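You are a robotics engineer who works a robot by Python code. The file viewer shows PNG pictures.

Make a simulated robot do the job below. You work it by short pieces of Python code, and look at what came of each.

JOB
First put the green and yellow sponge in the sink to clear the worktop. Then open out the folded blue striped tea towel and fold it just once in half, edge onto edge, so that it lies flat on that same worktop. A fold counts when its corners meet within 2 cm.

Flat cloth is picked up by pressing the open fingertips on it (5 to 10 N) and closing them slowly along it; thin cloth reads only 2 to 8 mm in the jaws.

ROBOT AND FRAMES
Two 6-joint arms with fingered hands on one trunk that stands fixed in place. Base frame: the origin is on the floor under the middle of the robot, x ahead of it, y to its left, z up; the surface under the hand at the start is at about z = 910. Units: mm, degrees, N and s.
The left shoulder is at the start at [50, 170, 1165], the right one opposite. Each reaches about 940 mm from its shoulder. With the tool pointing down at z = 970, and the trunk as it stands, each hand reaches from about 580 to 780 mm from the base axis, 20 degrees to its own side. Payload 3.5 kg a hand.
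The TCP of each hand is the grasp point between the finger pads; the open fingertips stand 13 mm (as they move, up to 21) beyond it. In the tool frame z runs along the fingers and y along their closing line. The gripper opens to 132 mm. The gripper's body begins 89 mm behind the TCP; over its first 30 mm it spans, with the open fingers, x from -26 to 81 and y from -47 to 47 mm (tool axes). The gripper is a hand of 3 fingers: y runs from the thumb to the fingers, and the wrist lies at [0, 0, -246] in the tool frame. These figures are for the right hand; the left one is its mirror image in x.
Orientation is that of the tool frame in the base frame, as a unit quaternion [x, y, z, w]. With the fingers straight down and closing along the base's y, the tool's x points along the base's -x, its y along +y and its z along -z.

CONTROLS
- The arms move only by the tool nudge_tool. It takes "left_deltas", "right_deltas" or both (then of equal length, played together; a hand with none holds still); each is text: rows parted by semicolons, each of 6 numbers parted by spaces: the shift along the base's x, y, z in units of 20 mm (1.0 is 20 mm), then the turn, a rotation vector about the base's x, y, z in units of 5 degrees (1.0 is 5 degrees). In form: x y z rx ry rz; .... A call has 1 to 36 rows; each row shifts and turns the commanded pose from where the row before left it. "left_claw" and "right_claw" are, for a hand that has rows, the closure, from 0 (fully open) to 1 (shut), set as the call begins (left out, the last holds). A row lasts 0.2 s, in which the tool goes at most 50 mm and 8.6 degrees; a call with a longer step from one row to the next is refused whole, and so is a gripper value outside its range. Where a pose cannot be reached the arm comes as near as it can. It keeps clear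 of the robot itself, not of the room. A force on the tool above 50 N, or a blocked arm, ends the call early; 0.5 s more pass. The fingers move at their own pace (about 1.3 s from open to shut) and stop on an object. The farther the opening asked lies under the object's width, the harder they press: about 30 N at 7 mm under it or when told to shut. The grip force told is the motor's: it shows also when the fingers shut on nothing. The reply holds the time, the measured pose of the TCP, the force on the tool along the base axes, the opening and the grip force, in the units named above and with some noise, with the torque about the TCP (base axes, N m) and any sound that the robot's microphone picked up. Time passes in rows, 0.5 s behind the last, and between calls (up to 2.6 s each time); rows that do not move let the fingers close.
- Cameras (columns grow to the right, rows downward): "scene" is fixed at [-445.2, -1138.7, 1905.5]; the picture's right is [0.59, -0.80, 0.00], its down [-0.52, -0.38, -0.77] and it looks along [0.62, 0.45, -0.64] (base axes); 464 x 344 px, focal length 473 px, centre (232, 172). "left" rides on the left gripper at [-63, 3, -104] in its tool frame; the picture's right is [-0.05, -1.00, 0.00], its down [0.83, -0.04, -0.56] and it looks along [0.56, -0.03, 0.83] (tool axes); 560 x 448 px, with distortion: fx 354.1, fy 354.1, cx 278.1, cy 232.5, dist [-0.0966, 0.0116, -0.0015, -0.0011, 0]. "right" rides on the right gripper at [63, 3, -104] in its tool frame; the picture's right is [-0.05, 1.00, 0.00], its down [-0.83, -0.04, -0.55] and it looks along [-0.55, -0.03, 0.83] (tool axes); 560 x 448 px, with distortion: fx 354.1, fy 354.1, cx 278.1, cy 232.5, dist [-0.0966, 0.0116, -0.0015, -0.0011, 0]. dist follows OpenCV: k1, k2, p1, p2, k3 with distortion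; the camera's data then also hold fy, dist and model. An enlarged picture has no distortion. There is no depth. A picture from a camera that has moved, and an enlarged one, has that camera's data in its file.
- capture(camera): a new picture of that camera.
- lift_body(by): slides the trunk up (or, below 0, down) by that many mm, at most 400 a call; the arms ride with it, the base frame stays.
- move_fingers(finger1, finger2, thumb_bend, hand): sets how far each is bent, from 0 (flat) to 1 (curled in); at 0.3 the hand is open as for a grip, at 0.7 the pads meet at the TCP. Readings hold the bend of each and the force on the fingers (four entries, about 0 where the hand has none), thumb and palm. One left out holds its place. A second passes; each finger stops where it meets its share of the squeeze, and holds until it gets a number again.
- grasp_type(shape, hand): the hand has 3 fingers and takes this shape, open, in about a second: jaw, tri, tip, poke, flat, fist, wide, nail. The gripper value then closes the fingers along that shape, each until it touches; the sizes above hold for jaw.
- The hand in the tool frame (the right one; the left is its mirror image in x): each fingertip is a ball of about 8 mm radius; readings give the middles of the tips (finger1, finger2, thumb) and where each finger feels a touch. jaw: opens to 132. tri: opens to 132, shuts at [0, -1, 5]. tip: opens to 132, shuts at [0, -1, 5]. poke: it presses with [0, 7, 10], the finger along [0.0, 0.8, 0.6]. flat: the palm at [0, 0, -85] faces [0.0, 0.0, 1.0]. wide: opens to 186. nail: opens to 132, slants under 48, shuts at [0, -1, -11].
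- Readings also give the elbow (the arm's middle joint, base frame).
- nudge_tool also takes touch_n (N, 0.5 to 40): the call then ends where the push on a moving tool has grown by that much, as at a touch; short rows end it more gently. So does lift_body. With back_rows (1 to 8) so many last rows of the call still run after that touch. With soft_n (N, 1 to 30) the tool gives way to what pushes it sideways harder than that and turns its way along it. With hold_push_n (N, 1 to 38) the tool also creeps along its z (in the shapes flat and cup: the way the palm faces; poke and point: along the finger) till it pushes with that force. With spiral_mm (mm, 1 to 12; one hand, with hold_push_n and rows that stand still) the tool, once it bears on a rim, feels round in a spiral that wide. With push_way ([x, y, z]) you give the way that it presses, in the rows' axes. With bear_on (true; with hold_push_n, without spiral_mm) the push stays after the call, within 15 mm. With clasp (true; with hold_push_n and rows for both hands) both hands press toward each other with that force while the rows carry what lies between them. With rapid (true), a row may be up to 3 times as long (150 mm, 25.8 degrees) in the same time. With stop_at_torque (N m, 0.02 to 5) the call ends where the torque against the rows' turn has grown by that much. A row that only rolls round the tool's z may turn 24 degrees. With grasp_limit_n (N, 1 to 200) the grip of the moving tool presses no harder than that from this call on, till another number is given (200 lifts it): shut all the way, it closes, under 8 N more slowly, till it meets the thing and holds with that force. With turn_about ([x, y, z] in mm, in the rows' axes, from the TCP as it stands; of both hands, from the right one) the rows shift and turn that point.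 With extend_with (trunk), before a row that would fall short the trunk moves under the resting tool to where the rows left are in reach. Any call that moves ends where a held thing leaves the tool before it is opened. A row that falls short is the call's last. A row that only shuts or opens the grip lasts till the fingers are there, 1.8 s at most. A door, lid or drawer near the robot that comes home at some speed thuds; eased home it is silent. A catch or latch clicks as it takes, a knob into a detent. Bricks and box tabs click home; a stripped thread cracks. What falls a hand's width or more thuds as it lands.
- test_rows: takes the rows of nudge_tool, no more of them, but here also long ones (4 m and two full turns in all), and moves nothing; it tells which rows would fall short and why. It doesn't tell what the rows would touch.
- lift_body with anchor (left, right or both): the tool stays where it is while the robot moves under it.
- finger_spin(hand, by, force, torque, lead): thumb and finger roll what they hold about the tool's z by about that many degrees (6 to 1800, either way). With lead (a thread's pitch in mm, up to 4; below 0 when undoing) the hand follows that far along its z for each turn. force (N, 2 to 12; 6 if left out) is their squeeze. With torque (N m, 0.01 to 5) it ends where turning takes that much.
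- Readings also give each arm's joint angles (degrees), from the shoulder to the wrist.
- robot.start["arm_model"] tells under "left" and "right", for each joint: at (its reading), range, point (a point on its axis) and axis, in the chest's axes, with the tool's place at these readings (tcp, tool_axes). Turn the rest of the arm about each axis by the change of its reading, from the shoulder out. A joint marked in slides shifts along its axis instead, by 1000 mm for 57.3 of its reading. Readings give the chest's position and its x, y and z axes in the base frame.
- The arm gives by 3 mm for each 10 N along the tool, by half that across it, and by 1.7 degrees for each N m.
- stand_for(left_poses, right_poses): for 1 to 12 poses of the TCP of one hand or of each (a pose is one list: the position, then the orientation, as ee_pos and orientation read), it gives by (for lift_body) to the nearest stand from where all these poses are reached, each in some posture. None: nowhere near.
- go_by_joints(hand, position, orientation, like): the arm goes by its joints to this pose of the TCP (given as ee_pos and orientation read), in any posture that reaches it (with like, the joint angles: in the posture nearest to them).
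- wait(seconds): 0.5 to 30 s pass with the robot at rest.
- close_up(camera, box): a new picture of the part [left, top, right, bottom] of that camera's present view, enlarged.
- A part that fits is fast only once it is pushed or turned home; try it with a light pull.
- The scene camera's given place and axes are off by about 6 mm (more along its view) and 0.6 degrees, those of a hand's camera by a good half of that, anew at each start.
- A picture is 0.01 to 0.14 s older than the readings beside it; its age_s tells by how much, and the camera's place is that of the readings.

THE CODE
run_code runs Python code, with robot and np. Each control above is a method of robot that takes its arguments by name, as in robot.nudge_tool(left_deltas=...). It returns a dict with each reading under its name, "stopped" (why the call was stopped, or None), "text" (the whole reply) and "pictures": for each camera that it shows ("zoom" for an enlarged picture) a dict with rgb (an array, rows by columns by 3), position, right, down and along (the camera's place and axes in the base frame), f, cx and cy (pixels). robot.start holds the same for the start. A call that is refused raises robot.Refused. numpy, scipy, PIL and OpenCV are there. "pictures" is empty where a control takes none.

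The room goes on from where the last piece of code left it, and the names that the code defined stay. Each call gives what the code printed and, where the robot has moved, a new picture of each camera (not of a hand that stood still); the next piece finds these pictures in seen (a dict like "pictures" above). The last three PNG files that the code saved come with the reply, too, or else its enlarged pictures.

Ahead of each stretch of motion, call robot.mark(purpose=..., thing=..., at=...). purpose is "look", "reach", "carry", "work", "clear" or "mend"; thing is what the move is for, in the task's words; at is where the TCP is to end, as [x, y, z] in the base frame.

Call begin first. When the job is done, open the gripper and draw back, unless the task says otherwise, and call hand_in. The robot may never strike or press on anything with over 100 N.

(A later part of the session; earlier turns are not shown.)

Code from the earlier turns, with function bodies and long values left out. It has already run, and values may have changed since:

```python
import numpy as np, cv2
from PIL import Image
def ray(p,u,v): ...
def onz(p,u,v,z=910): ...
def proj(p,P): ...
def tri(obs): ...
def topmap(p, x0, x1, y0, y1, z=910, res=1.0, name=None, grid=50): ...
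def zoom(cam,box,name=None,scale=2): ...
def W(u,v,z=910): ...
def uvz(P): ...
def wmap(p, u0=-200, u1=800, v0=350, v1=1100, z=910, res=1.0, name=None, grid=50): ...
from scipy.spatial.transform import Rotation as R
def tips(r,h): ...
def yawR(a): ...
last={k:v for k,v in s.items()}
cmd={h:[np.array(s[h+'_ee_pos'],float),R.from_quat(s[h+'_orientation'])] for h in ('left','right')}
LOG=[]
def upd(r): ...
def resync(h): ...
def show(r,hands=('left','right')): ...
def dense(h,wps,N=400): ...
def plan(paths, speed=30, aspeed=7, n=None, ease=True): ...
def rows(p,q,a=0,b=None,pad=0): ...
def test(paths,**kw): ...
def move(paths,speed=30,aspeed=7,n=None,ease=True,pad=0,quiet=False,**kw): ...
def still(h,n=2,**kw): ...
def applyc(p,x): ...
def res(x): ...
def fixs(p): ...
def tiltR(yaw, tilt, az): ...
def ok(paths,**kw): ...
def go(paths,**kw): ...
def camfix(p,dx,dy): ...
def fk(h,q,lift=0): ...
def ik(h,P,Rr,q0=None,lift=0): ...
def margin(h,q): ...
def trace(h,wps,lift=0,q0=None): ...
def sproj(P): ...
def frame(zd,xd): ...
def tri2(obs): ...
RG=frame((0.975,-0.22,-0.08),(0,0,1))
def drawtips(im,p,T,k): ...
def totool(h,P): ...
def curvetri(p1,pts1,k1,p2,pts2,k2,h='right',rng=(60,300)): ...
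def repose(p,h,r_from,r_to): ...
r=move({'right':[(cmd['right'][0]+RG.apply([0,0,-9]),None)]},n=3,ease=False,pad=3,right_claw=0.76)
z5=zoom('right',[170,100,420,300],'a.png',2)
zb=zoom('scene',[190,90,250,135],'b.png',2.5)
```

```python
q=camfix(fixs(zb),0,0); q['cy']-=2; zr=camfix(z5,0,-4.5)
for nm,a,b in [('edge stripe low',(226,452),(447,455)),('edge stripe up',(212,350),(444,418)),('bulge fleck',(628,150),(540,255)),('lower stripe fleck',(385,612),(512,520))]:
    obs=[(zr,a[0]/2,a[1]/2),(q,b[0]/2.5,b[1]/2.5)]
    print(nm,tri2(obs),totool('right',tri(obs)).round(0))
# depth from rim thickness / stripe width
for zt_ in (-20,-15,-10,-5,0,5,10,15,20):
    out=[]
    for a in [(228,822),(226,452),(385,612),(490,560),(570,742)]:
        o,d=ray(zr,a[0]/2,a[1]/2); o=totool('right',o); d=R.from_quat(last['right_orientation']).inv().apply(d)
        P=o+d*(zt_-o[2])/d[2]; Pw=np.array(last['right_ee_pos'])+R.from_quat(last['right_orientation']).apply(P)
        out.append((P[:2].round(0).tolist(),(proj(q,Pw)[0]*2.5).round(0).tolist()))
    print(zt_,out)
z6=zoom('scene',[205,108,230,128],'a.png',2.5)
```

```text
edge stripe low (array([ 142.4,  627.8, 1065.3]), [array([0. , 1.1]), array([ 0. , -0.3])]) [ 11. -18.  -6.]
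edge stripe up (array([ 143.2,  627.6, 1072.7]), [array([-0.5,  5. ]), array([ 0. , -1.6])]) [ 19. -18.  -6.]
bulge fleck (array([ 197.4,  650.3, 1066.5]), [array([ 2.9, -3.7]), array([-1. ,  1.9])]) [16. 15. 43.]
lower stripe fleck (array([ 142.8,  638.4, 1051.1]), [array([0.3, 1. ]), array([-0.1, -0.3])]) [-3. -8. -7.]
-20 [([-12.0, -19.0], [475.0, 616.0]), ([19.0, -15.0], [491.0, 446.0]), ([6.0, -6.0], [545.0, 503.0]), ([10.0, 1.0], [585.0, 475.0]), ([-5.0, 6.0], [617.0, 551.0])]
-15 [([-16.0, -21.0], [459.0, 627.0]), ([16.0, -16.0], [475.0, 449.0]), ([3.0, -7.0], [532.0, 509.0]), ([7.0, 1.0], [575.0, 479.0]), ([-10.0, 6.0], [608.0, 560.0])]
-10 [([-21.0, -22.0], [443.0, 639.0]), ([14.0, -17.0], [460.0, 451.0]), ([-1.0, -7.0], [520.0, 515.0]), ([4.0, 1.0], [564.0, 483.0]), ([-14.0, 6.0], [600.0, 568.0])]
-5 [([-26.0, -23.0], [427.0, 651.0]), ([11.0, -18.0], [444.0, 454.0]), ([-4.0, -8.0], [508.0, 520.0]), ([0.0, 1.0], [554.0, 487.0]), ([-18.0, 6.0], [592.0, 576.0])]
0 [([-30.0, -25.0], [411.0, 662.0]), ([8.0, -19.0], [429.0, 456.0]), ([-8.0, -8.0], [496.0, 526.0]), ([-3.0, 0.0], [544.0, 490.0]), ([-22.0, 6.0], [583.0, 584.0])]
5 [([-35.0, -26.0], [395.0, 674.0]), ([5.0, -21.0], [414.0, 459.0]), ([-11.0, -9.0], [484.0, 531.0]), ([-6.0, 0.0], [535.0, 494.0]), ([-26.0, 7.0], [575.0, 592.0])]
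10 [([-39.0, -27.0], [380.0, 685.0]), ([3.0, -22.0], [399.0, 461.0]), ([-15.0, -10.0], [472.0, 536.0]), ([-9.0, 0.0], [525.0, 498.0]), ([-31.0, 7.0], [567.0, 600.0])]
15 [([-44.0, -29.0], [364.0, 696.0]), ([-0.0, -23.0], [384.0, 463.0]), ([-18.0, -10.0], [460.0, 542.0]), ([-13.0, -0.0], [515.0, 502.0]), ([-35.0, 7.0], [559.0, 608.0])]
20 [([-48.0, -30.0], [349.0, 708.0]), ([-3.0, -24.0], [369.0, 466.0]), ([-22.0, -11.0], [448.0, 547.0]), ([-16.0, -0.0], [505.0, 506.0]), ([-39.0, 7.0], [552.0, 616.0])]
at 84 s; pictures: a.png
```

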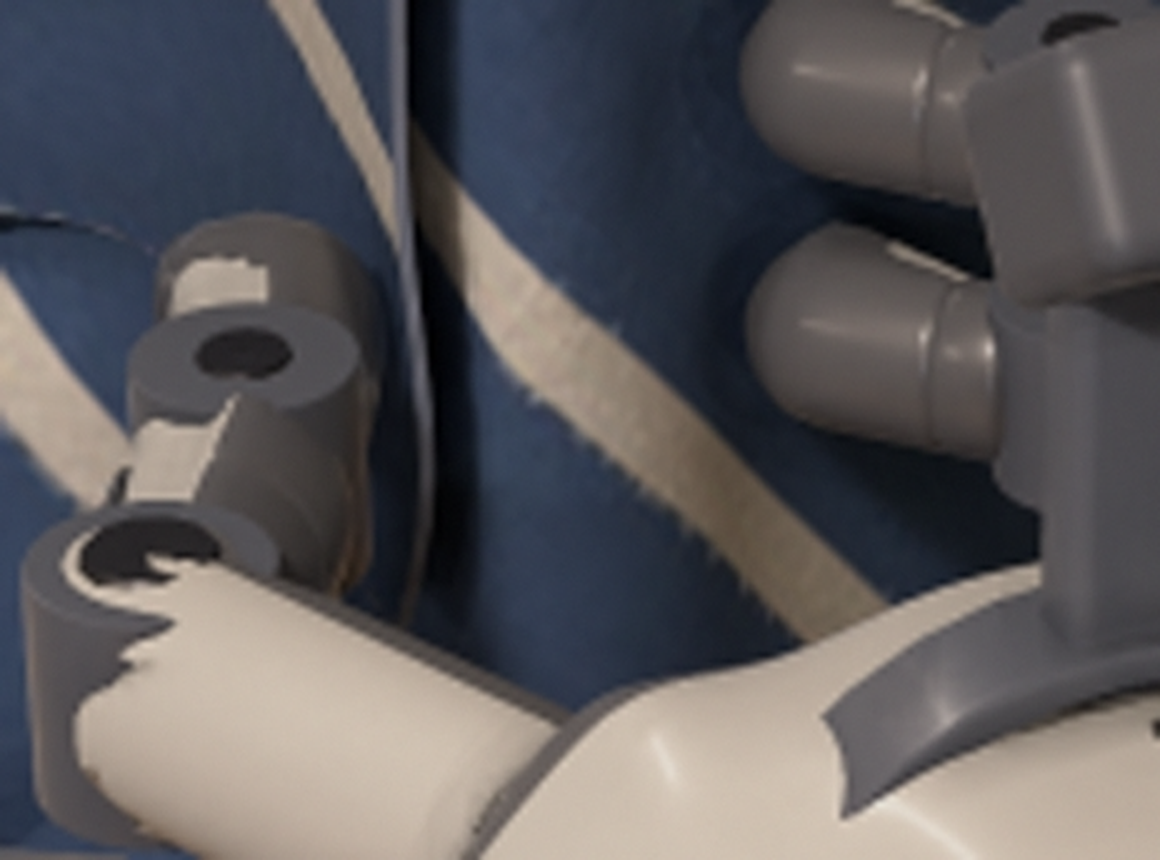

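```python
r=move({'right':[(cmd['right'][0]+RG.apply([0,0,-38]),None)]},n=3,ease=False,quiet=True)
r=still('right',3,right_claw=0.88)
print(r['right_fingertips'])
r=robot.wait(seconds=0.5); upd(r)
z5=zoom('right',[150,40,400,240],'a.png',2)
zb=zoom('scene',[195,92,245,130],'b.png',2.5)
```

```text
t 86.1 stopped None
  right uvz [ 115.4  650.8 1057.9] F [0.1, 0.1, 0.2] w 15.7 gf 0.0 J [49.1, 81.2, 0.0, 7.7, 82.5, -105.3, -10.4] ff [0.0, 0.1, 0.0, 0.0, 0.0, 0.0]
[[12.4, 15.2, 5.1], [-11.7, 15.5, 5.1], [0.5, -16.1, 4.3]]
at 87 s; pictures: scene, right, a.png, b.png
```

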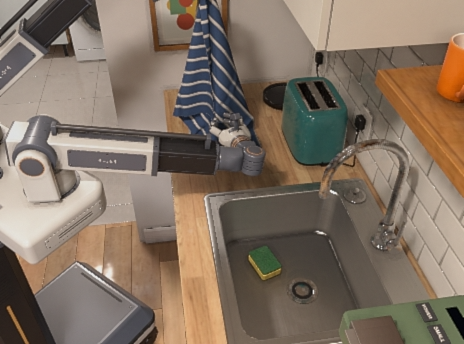

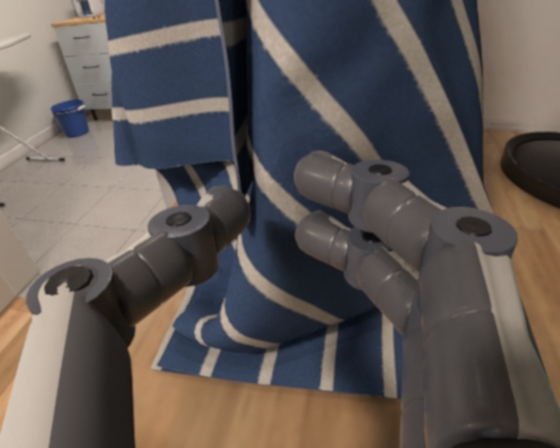

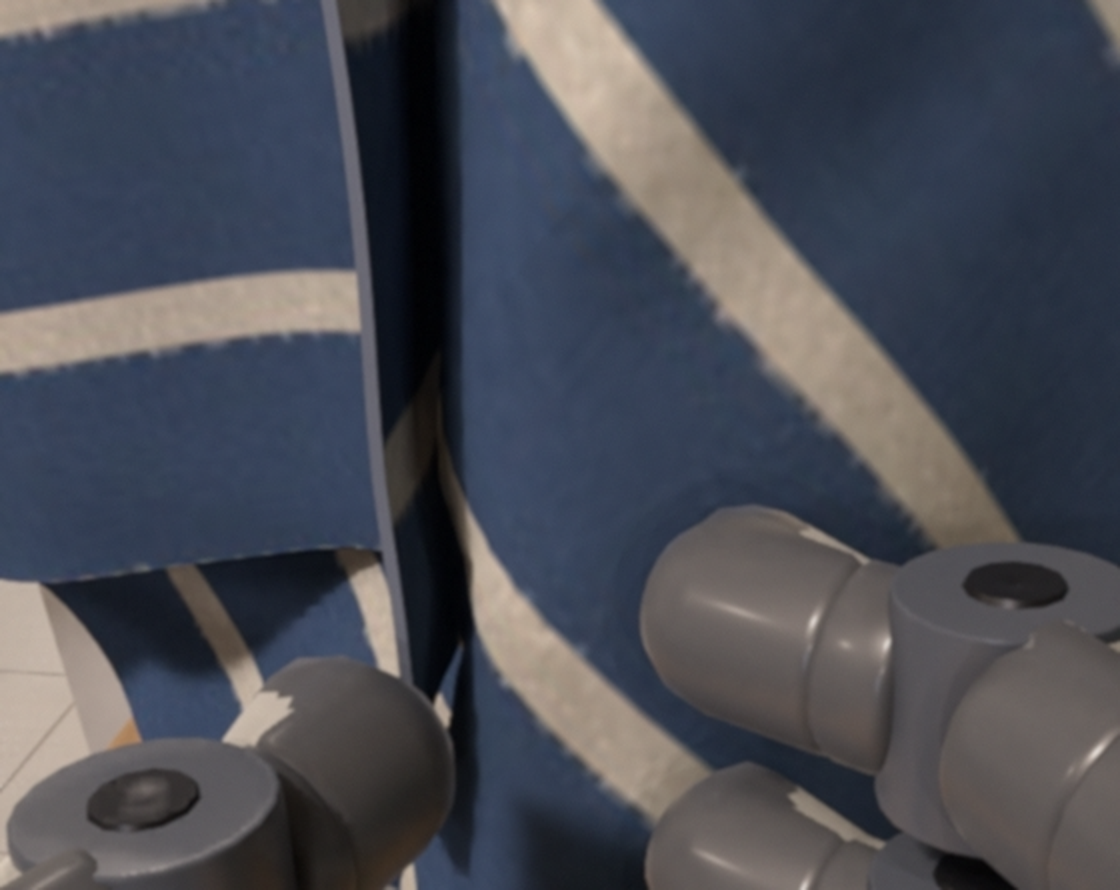

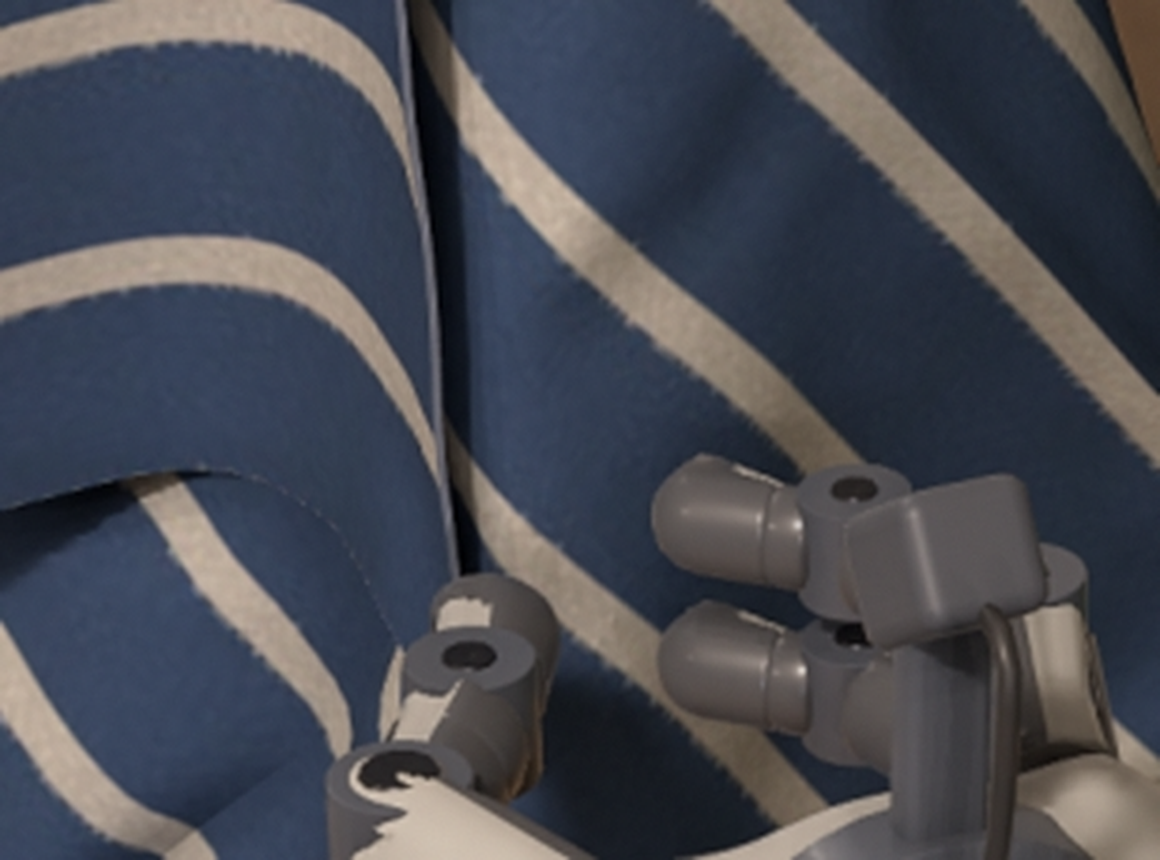

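```python
q=fixs(zb); q['cy']-=2; zr=camfix(z5,0,-4.5)
for nm,a,b in [('edge stripe low',(393,527),(441,495)),('edge stripe up',(384,447),(437,452)),('edge stripe2 low',(343,45),(415,205)),('fleck up',(742,175),(637,245)),('fleck low',(722,320),(630,322)),('lower stripe fleck',(500,680),(505,582)),('lower upper fleck',(582,647),(578,565)),('hem',(270,555),(172,471))]:
    obs=[(zr,a[0]/2,a[1]/2),(q,b[0]/2.5,b[1]/2.5)]
    print(nm,tri2(obs),totool('right',tri(obs)).round(0))
im=np.ascontiguousarray(cv2.resize(q['rgb'],None,fx=2.5,fy=2.5));drawtips(im,q,tips(last,'right'),2.5);Image.fromarray(im).save('a.png')
im=np.ascontiguousarray(cv2.resize(zr['rgb'],None,fx=2,fy=2));drawtips(im,zr,tips(last,'right'),2);Image.fromarray(im).save('b.png')
```

```text
edge stripe low (array([ 142.4,  630.5, 1065.5]), [array([-0.9,  3.1]), array([ 0.3, -1.6])]) [ 10. -14.  30.]
edge stripe up (array([ 142.8,  630.4, 1072.8]), [array([-2. ,  5.3]), array([ 0.8, -2.7])]) [ 17. -14.  30.]
edge stripe2 low (array([ 153. ,  628.9, 1105.1]), [array([ 2.1, -3.2]), array([-0.9,  1.5])]) [ 50. -14.  37.]
fleck up (array([ 158.5,  660.9, 1092.8]), [array([-0.9,  0.5]), array([ 0.4, -0.2])]) [38. 19. 37.]
fleck low (array([ 157.8,  659.5, 1080.6]), [array([ 0.1, -0.3]), array([0. , 0.2])]) [26. 17. 38.]
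lower stripe fleck (array([ 143.6,  639.2, 1048.9]), [array([-0.2,  1.4]), array([ 0. , -0.7])]) [-7. -5. 31.]
lower upper fleck (array([ 137.7,  649. , 1055.8]), [array([-1.3,  6.9]), array([ 0.2, -3.6])]) [-0.  3. 22.]
hem (array([ 188.2,  596.4, 1039.7]), [array([ 1.5, -9. ]), array([-0.3,  6.7])]) [-11. -38.  84.]
at 87 s; pictures: a.png, b.png
```

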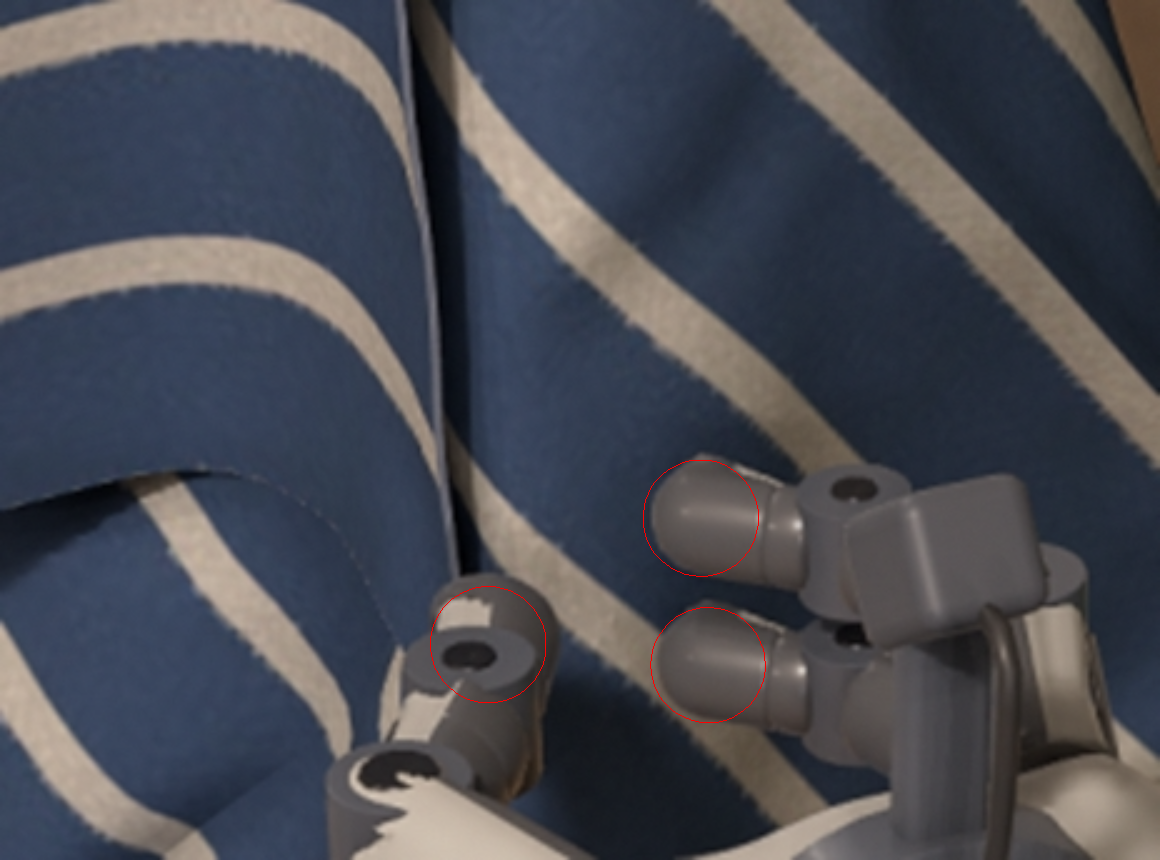

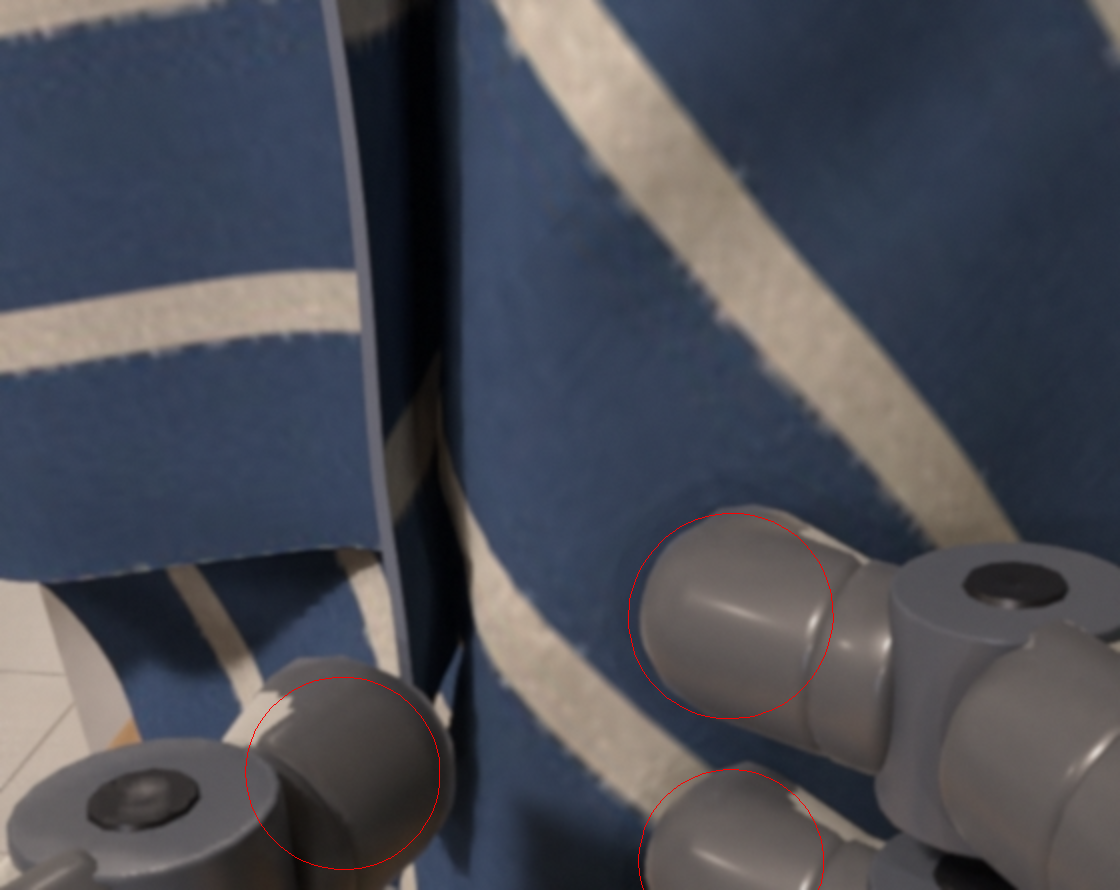

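```python
p0=cmd['right'][0].copy()
robot.mark(purpose='reach',thing='second corner of the blue striped tea towel',at=(p0+RG.apply([0,-21,42])).tolist())
r=move({'right':[(p0+RG.apply([0,-19,6]),None),(p0+RG.apply([0,-20,20]),None),(p0+RG.apply([0,-21,42]),None)]},speed=8)
z5=zoom('right',[170,100,420,300],'a.png',2)
zb=zoom('scene',[195,92,245,130],'b.png',2.5)
```

```text
t 88.8 stopped None
  right uvz [ 149.4  622.2 1054.4] F [0.2, 0.0, -0.4] w 16.0 gf 0.0 J [45.5, 80.3, 0.0, 6.0, 83.0, -101.6, -10.9] ff [0.0, 0.0, 0.1, 0.0, 0.0, 0.0]
at 90 s; pictures: scene, right, a.png, b.png
```

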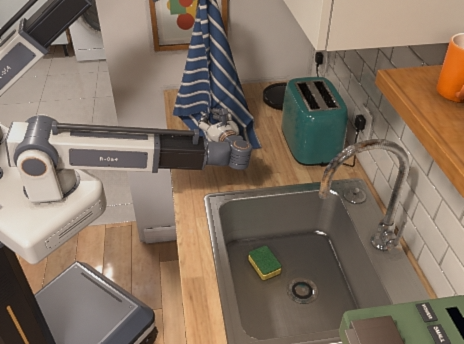

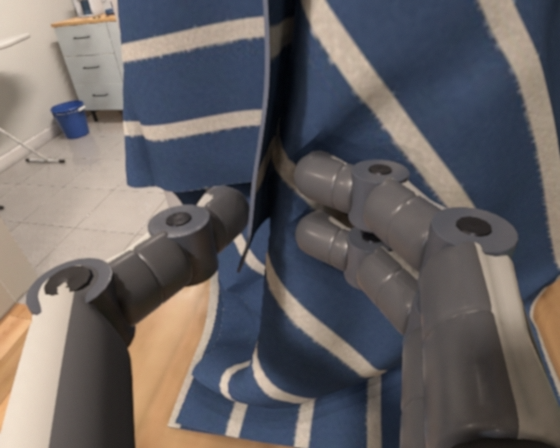

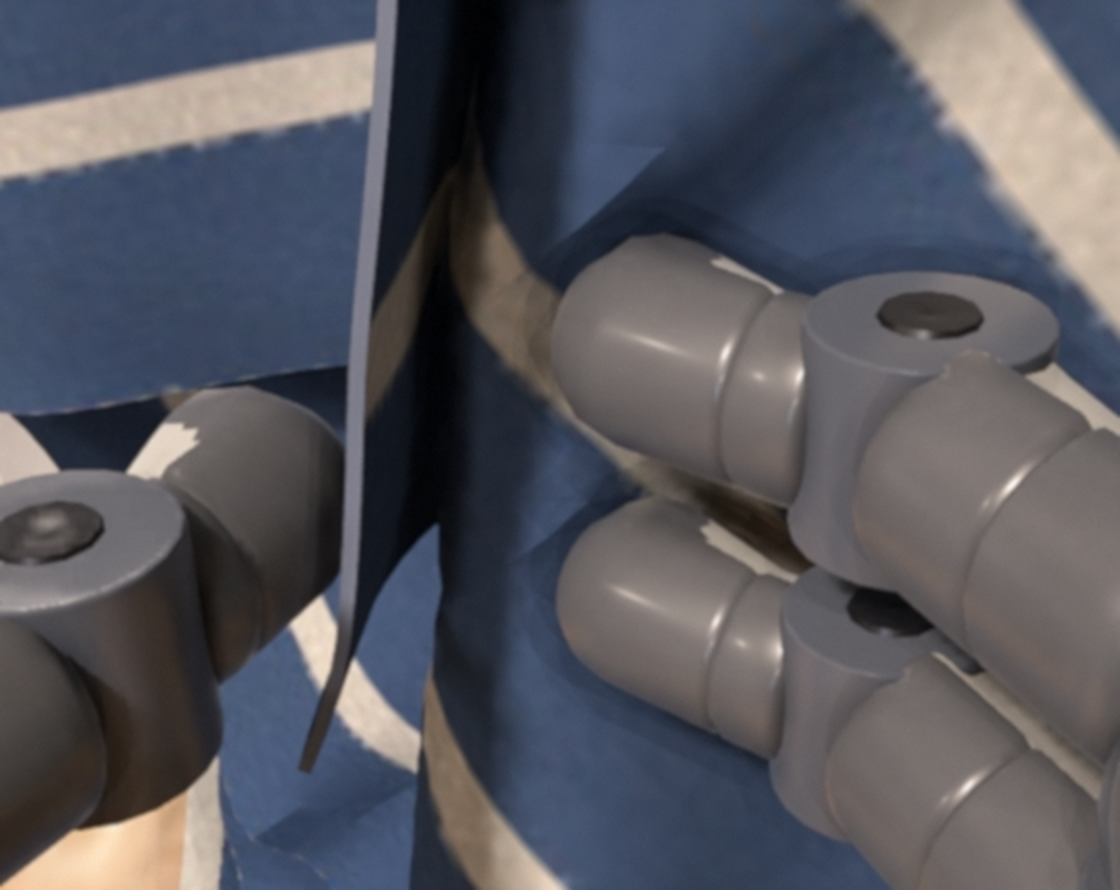

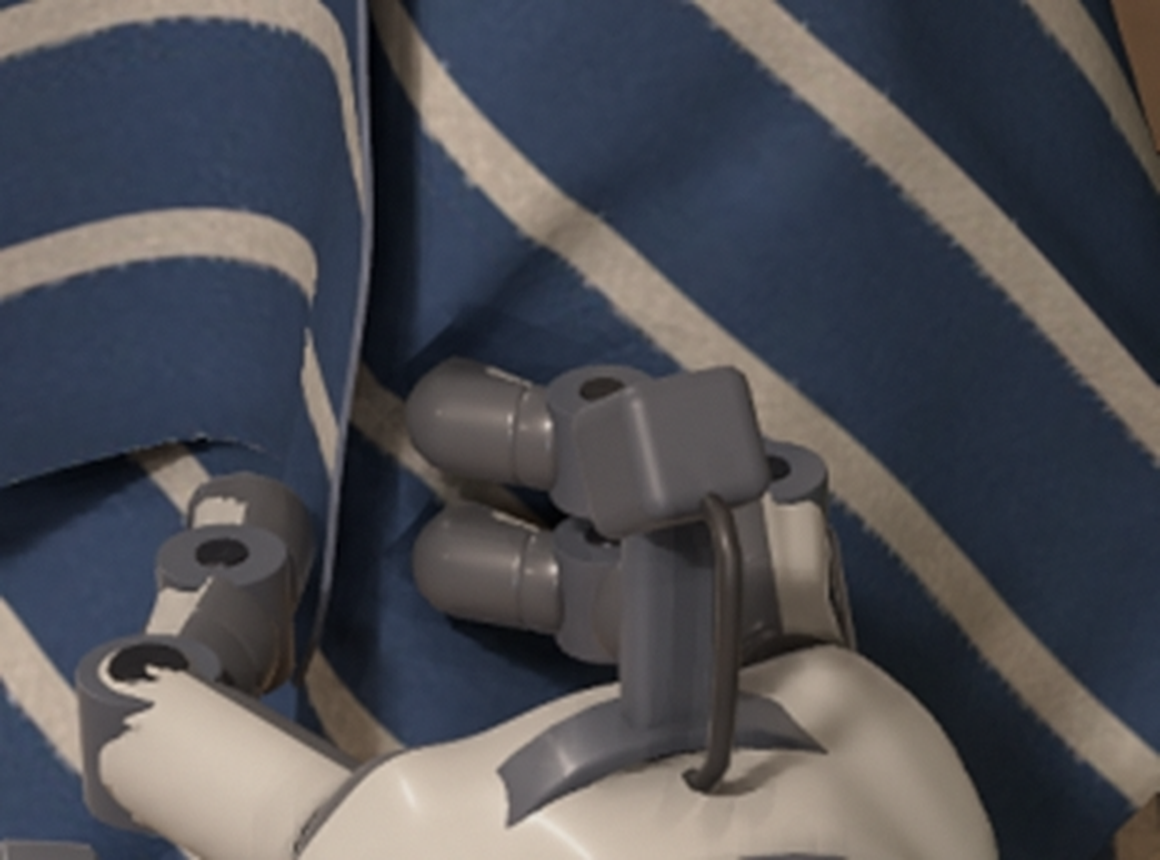

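```python
q=fixs(zb); q['cy']-=2; q['cx']+=3; zr=camfix(z5,2,-4.5)
for nm,a,b in [('edge stripe low',(366,422),(333,478)),('edge stripe up',(372,322),(340,432)),('lower stripe fleck',(553,408),(405,465))]:
    obs=[(zr,a[0]/2,a[1]/2),(q,b[0]/2.5,b[1]/2.5)]
    print(nm,tri2(obs),totool('right',tri(obs)).round(0))
curvetri(zr,[(465,315),(500,360),(550,405),(610,460)],2,q,[(350,425),(380,448),(410,472),(450,500)],2.5)
z6=zoom('scene',[202,106,226,126],'a.png',2.5)
```

```text
edge stripe low (array([ 144.8,  614.6, 1066.7]), [array([ 0.3, -5.6]), array([0.3, 2.4])]) [12. -8. -4.]
edge stripe up (array([ 145.3,  615.8, 1074.3]), [array([ 0.7, -3.3]), array([0. , 1.4])]) [20. -7. -4.]
lower stripe fleck (array([ 156.9,  626. , 1060.5]), [array([ 0.2, -1.6]), array([0.1, 0.8])]) [7. 5. 6.]
(465, 315) [ 159.  619. 1067.] [13. -1.  9.] err 0.2
(500, 360) [ 156.  622. 1065.] [11.  1.  5.] err 0.1
(550, 405) [ 157.  626. 1061.] [7. 5. 6.] err 0.1
(610, 460) [ 156.  631. 1056.] [ 2. 10.  4.] err 0.0
at 90 s; pictures: a.png
```

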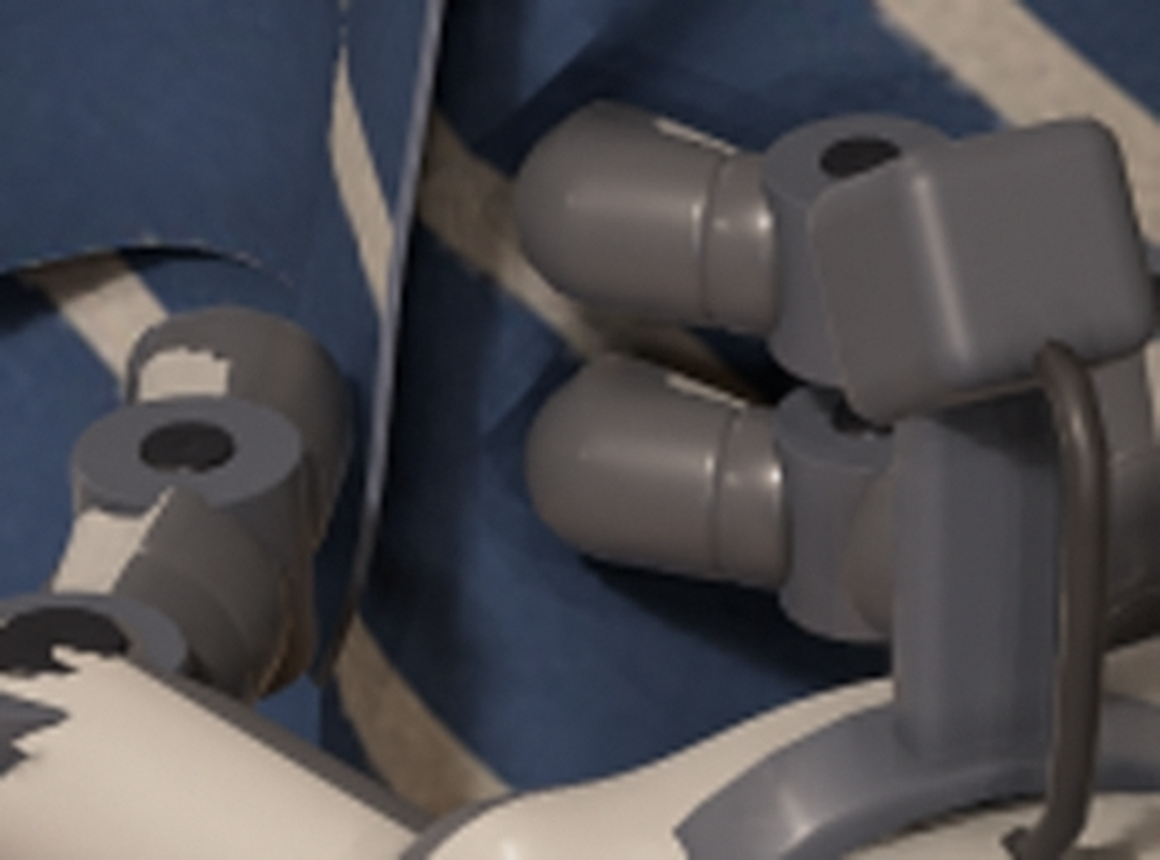

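```python
p0=cmd['right'][0].copy()
r=move({'right':[(p0+RG.apply([0,9,9]),None)]},n=3,ease=False)
z5=zoom('right',[170,100,420,300],'a.png',2)
zb=zoom('scene',[200,102,232,126],'b.png',2.5)
```

```text
t 90.6 stopped None
  right uvz [ 161.1  628.8 1053.5] F [-0.5, 1.3, -0.5] w 16.0 gf 0.1 J [44.3, 80.4, 0.0, 6.4, 83.2, -100.5, -10.7] ff [0.1, 0.1, 0.1, 0.1, 0.0, 0.0]
at 91 s; pictures: scene, right, a.png, b.png
```

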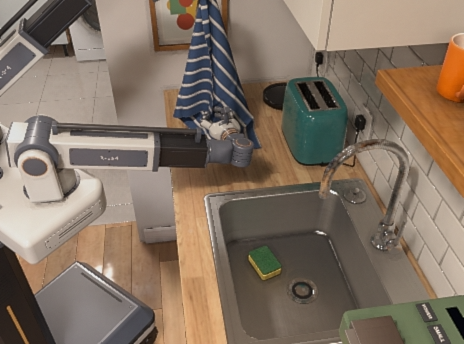

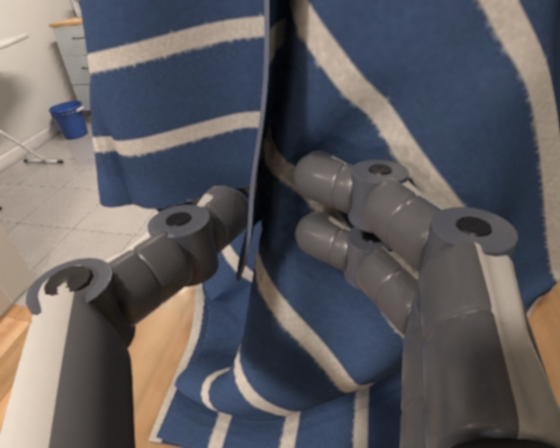

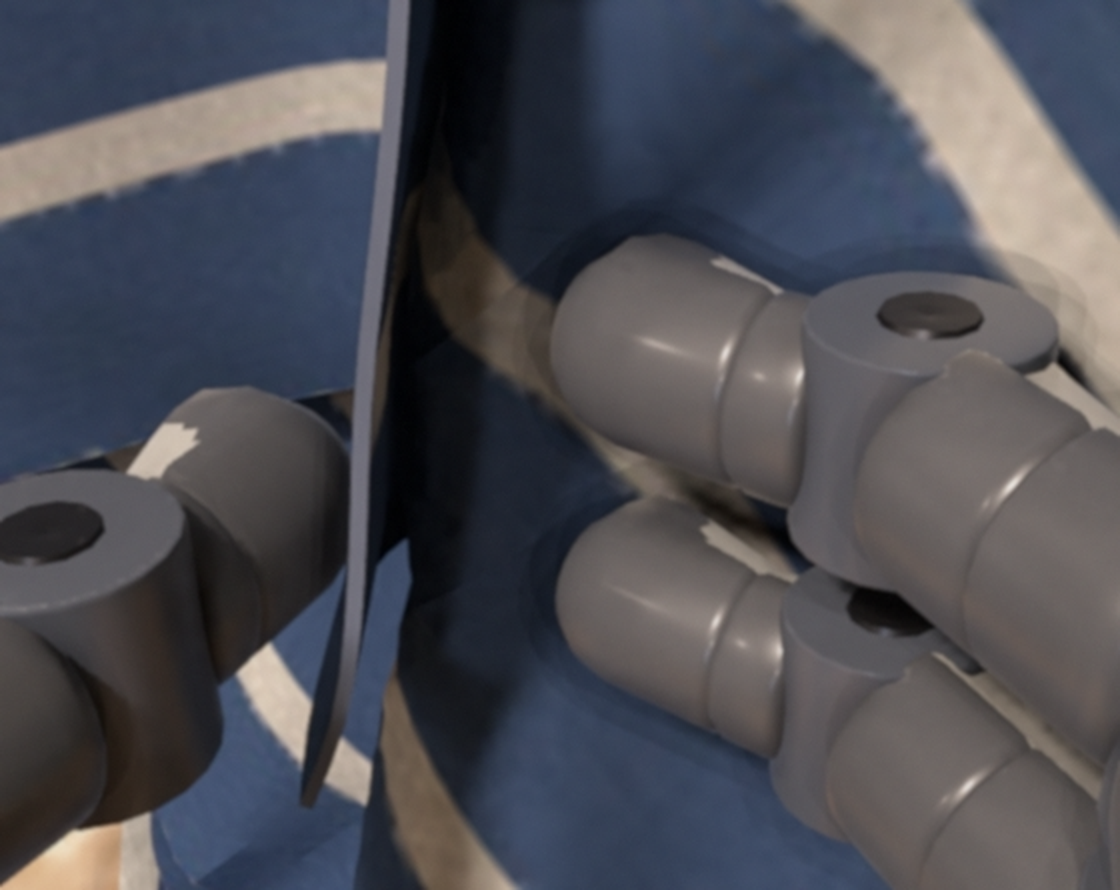

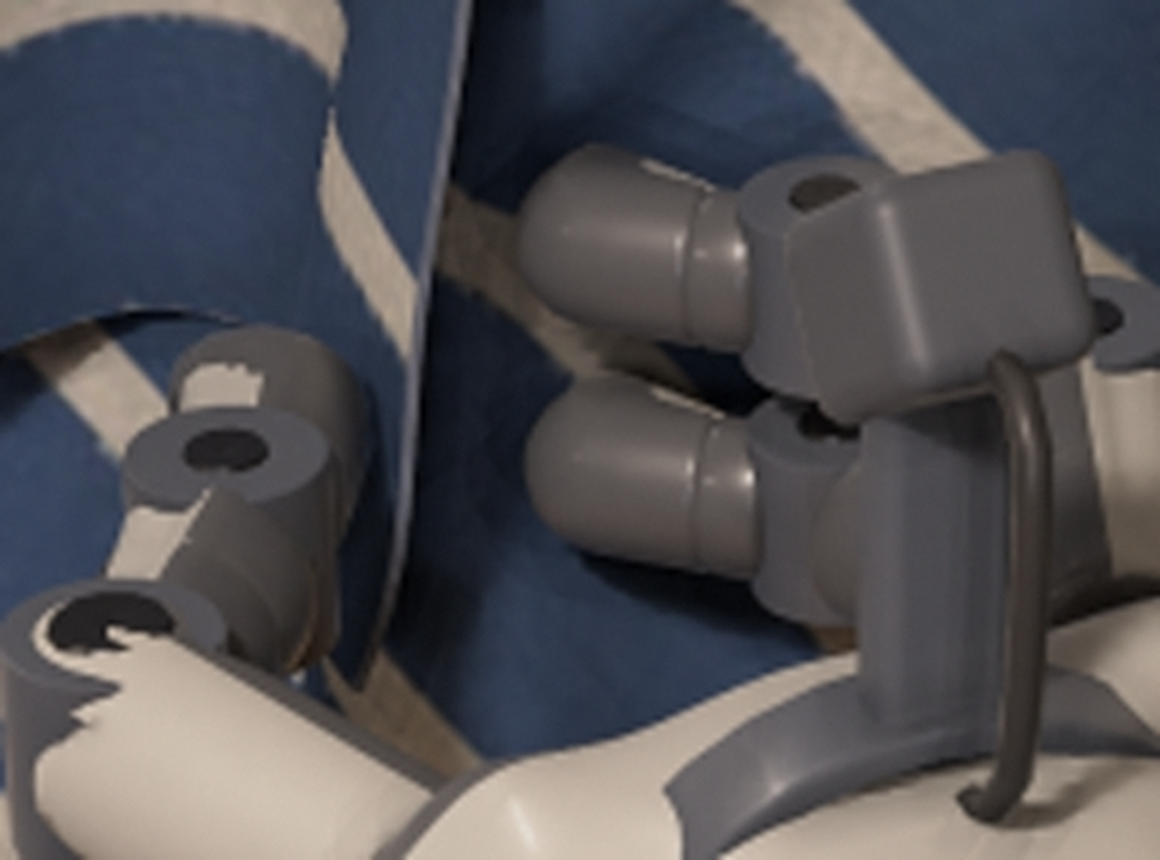

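```python
p0=cmd['right'][0].copy()
r=move({'right':[(p0+RG.apply([0,6,0]),None)]},n=1,ease=False,pad=4,right_claw=1.0,grasp_limit_n=25)
print(r['right_fingertips'])
z5=zoom('right',[170,100,420,300],'a.png',2)
robot.mark(purpose='work',thing='blue striped tea towel',at=W(90,620,1100).tolist())
r=go({'right':[(W(95,625,1090),None)]},speed=18)
z5=zoom('right',[170,100,420,300],'b.png',2)
z1=zoom('scene',[140,30,300,160],'c.png',2.5)
```

```text
t 92.6 stopped None
  right uvz [ 162.7  636.3 1054. ] F [0.2, 0.1, -0.2] w 0.0 gf 24.8 J [44.2, 80.5, 0.0, 6.8, 83.3, -100.3, -10.5] ff [0.1, 0.0, 0.0, 0.0, 0.1, 0.1]
[[12.6, 2.7, 5.8], [-11.6, 3.9, 6.1], [0.1, -7.8, 5.4]]
t 95.3 stopped None
  right uvz [  94.6  624.5 1088.7] F [-0.4, 0.2, 0.5] w 0.0 gf 24.7 J [51.6, 84.2, 0.0, 6.1, 83.0, -108.1, -7.6] ff [0.0, 0.0, 0.0, 0.0, 0.0, 0.0]
at 97 s; pictures: scene, right, a.png, b.png, c.png
```

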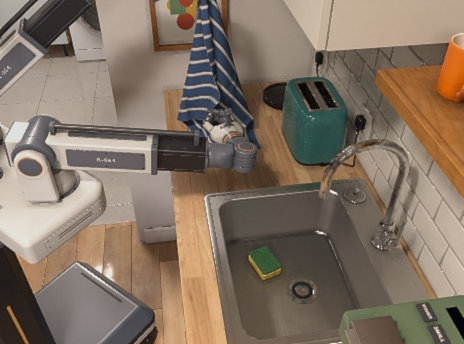

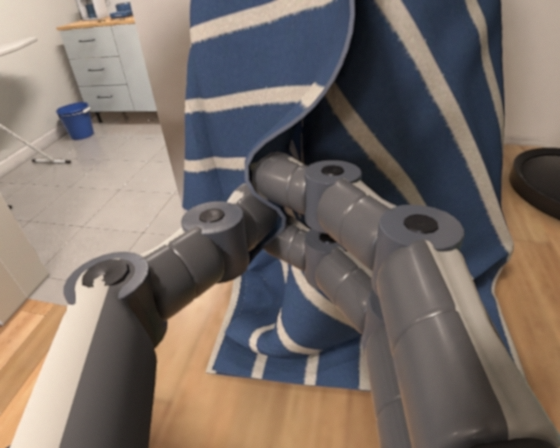

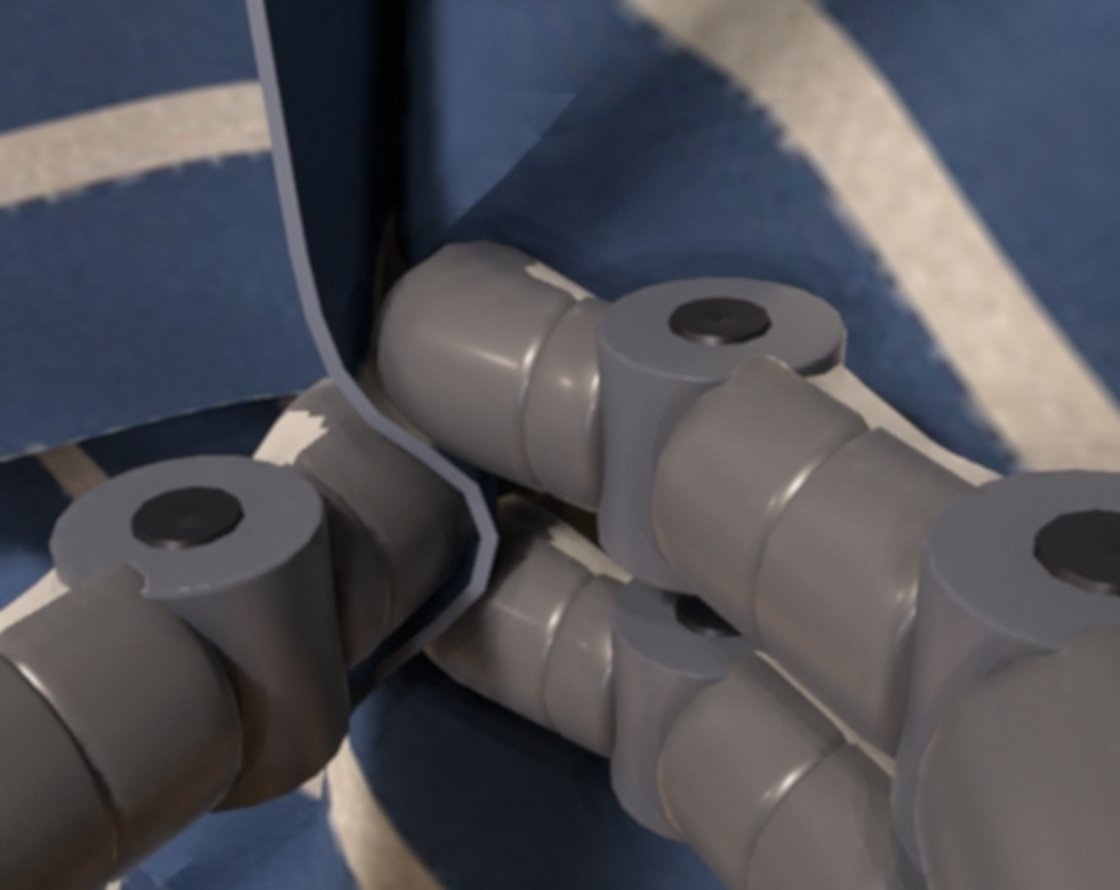

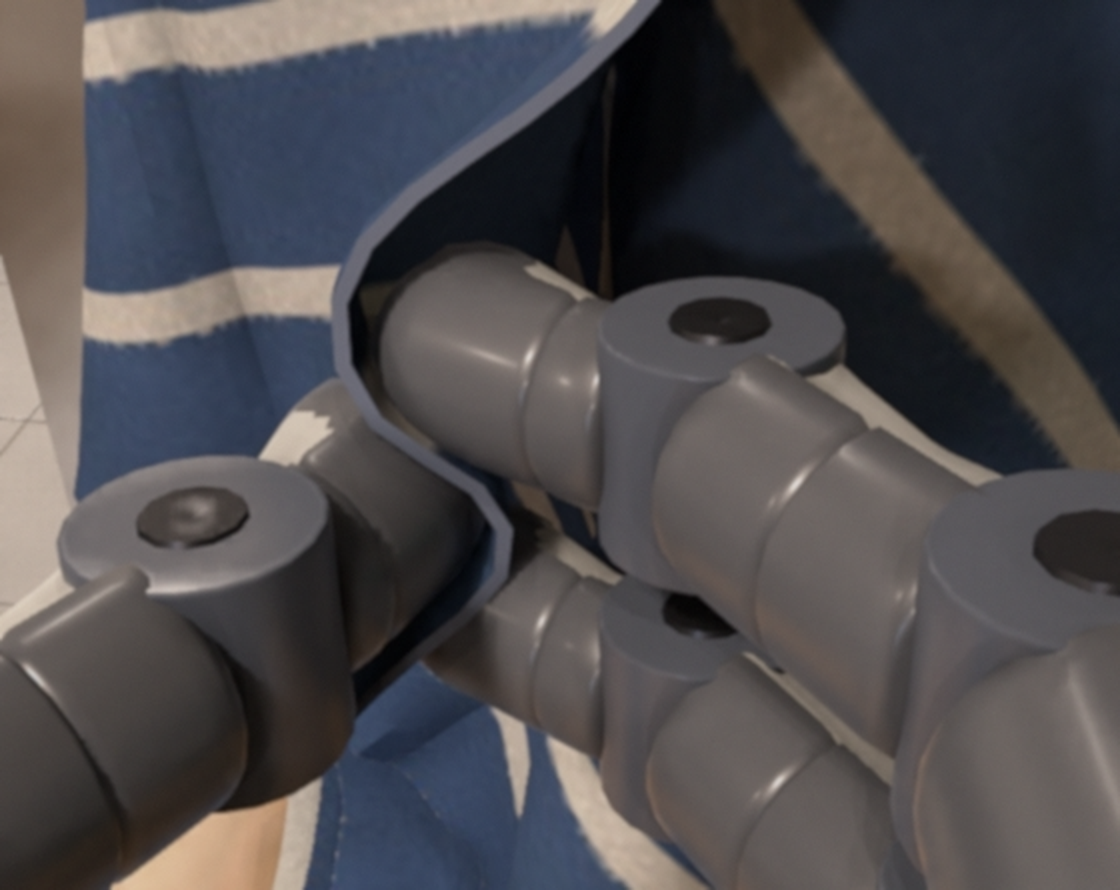

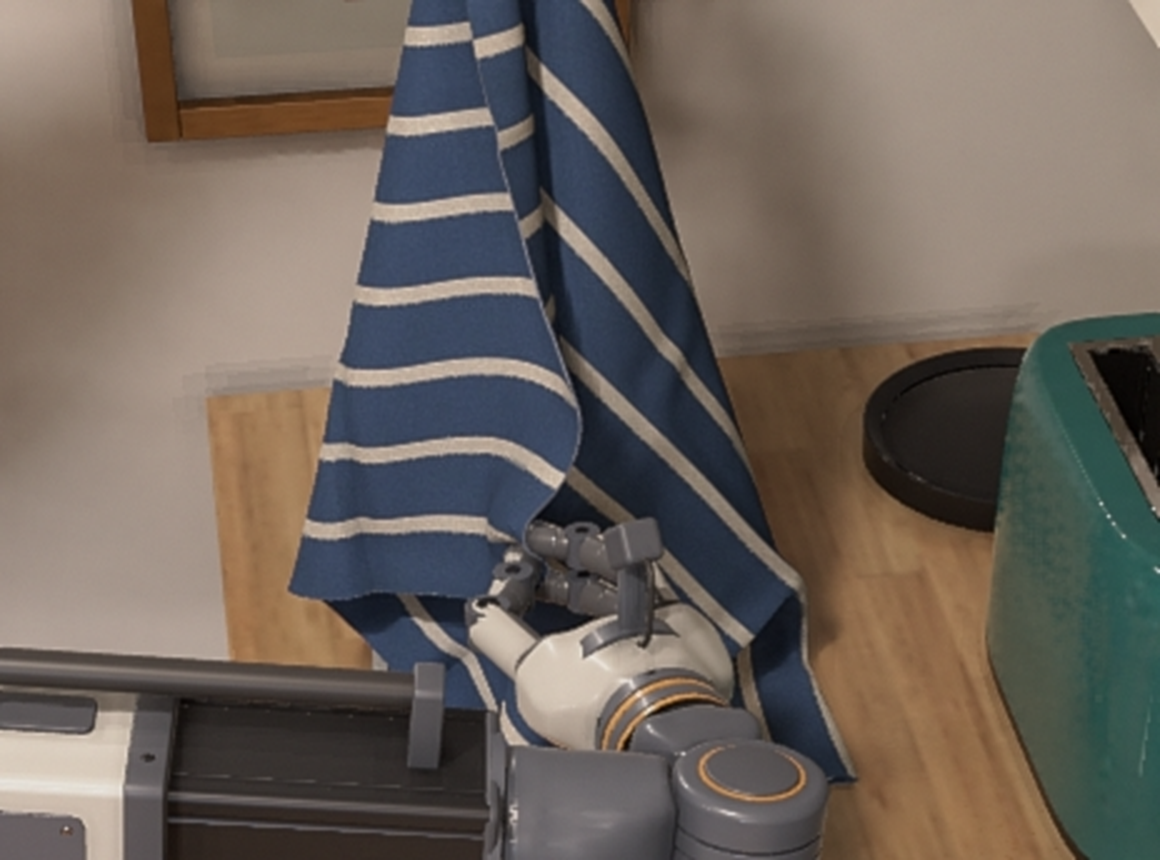

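```python
def uvzR(Rr): return [uvz(Rr.apply(e)).round(2) for e in np.eye(3)]
print('left',uvzR(cmd['left'][1]));print('right',uvzR(cmd['right'][1]))
uL,uR=420,-3
def Lpose(u,v,z,tilt,j7,lift=60,daz=0):
    # tool leaning outward along the arm, wrist roll j7
    P=W(u,v,z); az=np.degrees(np.arctan2(P[1]-170.3,P[0]-50.3))
    return P,tiltR(j7+az-90,tilt,az+daz)
WL=[Lpose(300,580,1550,82,-100),Lpose(uL,510,1610,86,-110),
    Lpose(uL,560,1530,82,-118),Lpose(uL,680,1390,72,-130),Lpose(uL,805,1255,70,-140),Lpose(uL,803,1220,68,-142),
    Lpose(uL,660,1080,35,-155),Lpose(uL,540,965,8,-165),Lpose(uL,513,935,0,-166)]
trace('left',WL,lift=60);print()
WR=[(W(40,590,1400),frame((0.98,-0.05,-0.1),(0,0,1))),(W(uR,510,1610),frame((0.99,0.05,0),(0,0,1))),
    (W(uR,560,1530),frame((0.95,0.2,-0.15),(0,0,1))),(W(uR,680,1390),frame((0.75,0.5,-0.4),(0.3,0,1))),(W(uR,805,1255),frame((0.45,0.6,-0.65),(1,0,0.6))),(W(uR,803,1220),frame((0.4,0.55,-0.7),(1,0,0.5))),
    (W(uR,660,1080),frame((0.1,0.15,-1),(1,0,0.1))),(W(uR,530,965),frame((-0.15,-0.22,-1),(1,0,0))),(W(uR,497,932),frame((-0.2,-0.3,-1),(1,0,0)))]
trace('right',WR,lift=60);
```

```text
left [array([-0.05,  0.21,  0.98]), array([-0.99,  0.09, -0.07]), array([ 0.1 ,  0.97, -0.21])]
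right [array([ 0.08, -0.02,  1.  ]), array([0.22, 0.98, 0.  ]), array([ 0.97, -0.22, -0.08])]
left [ 300.  580. 1550.] tz [ 0.21  0.97 -0.14] q [ -33.  129.    8.   -0.  -47. -100.] margin 8.6
left [ 420.  510. 1610.] tz [ 0.4   0.91 -0.07] q [ -21.  135.    9.   -0.  -49. -110.] margin 3.2
left [ 420.  560. 1530.] tz [ 0.38  0.92 -0.14] q [ -23.  127.    8.   -0.  -45. -118.] margin 11.2
left [ 420.  680. 1390.] tz [ 0.31  0.9  -0.31] q [ -26.  113.   12.   -0.  -41. -130.] margin 21.7
left [ 420.  805. 1255.] tz [ 0.27  0.9  -0.34] q [ -28.   99.   16.   -0.  -29. -140.] margin -2.0
left [ 420.  803. 1220.] tz [ 0.26  0.89 -0.37] q [ -28.   97.   16.   -0.  -29. -142.] margin -1.2
left [ 420.  660. 1080.] tz [ 0.19  0.54 -0.82] q [ -25.   95.   13.   -0.  -60. -155.] margin 13.7
left [420. 540. 965.] tz [ 0.05  0.13 -0.99] q [ -22.   89.   13.   -0.  -81. -165.] margin 7.0
left [420. 513. 935.] tz [ 0.  0. -1.] q [ -21.   86.   13.   -0.  -86. -166.] margin 6.0

right [  40.  590. 1400.] tz [ 0.99 -0.05 -0.1 ] q [  60.  113.    5.   92. -109.   23.] margin 6.2
right [  -3.  510. 1610.] tz [ 1.    0.05 -0.  ] q [  71.  135.    7.  107. -106.   48.] margin 2.6
right [  -3.  560. 1530.] tz [ 0.97  0.2  -0.15] q [  69.  131.    6.   91. -105.   41.] margin 6.6
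right [  -3.  680. 1390.] tz [ 0.76  0.51 -0.41] q [ 60. 123.   4.  60. -88.  28.] margin 15.4
right [  -3.  805. 1255.] tz [ 0.45  0.6  -0.65] q [ 48. 111.   7.  31. -72.   7.] margin 27.2
right [  -3.  803. 1220.] tz [ 0.41  0.56 -0.72] q [ 47. 109.   7.  27. -73.   6.] margin 29.4
right [  -3.  660. 1080.] tz [ 0.1   0.15 -0.98] q [ 38. 102.   4.   5. -93.   8.] margin 17.7
right [ -3. 530. 965.] tz [-0.14 -0.21 -0.97] q [  30.   87.    1.   -5. -101.   14.] margin 6.7
right [ -3. 497. 932.] tz [-0.19 -0.28 -0.94] q [  28.   82.    1.   -6. -101.   16.] margin 4.2
at 97 s; pictures: none, as the robot has not moved
```

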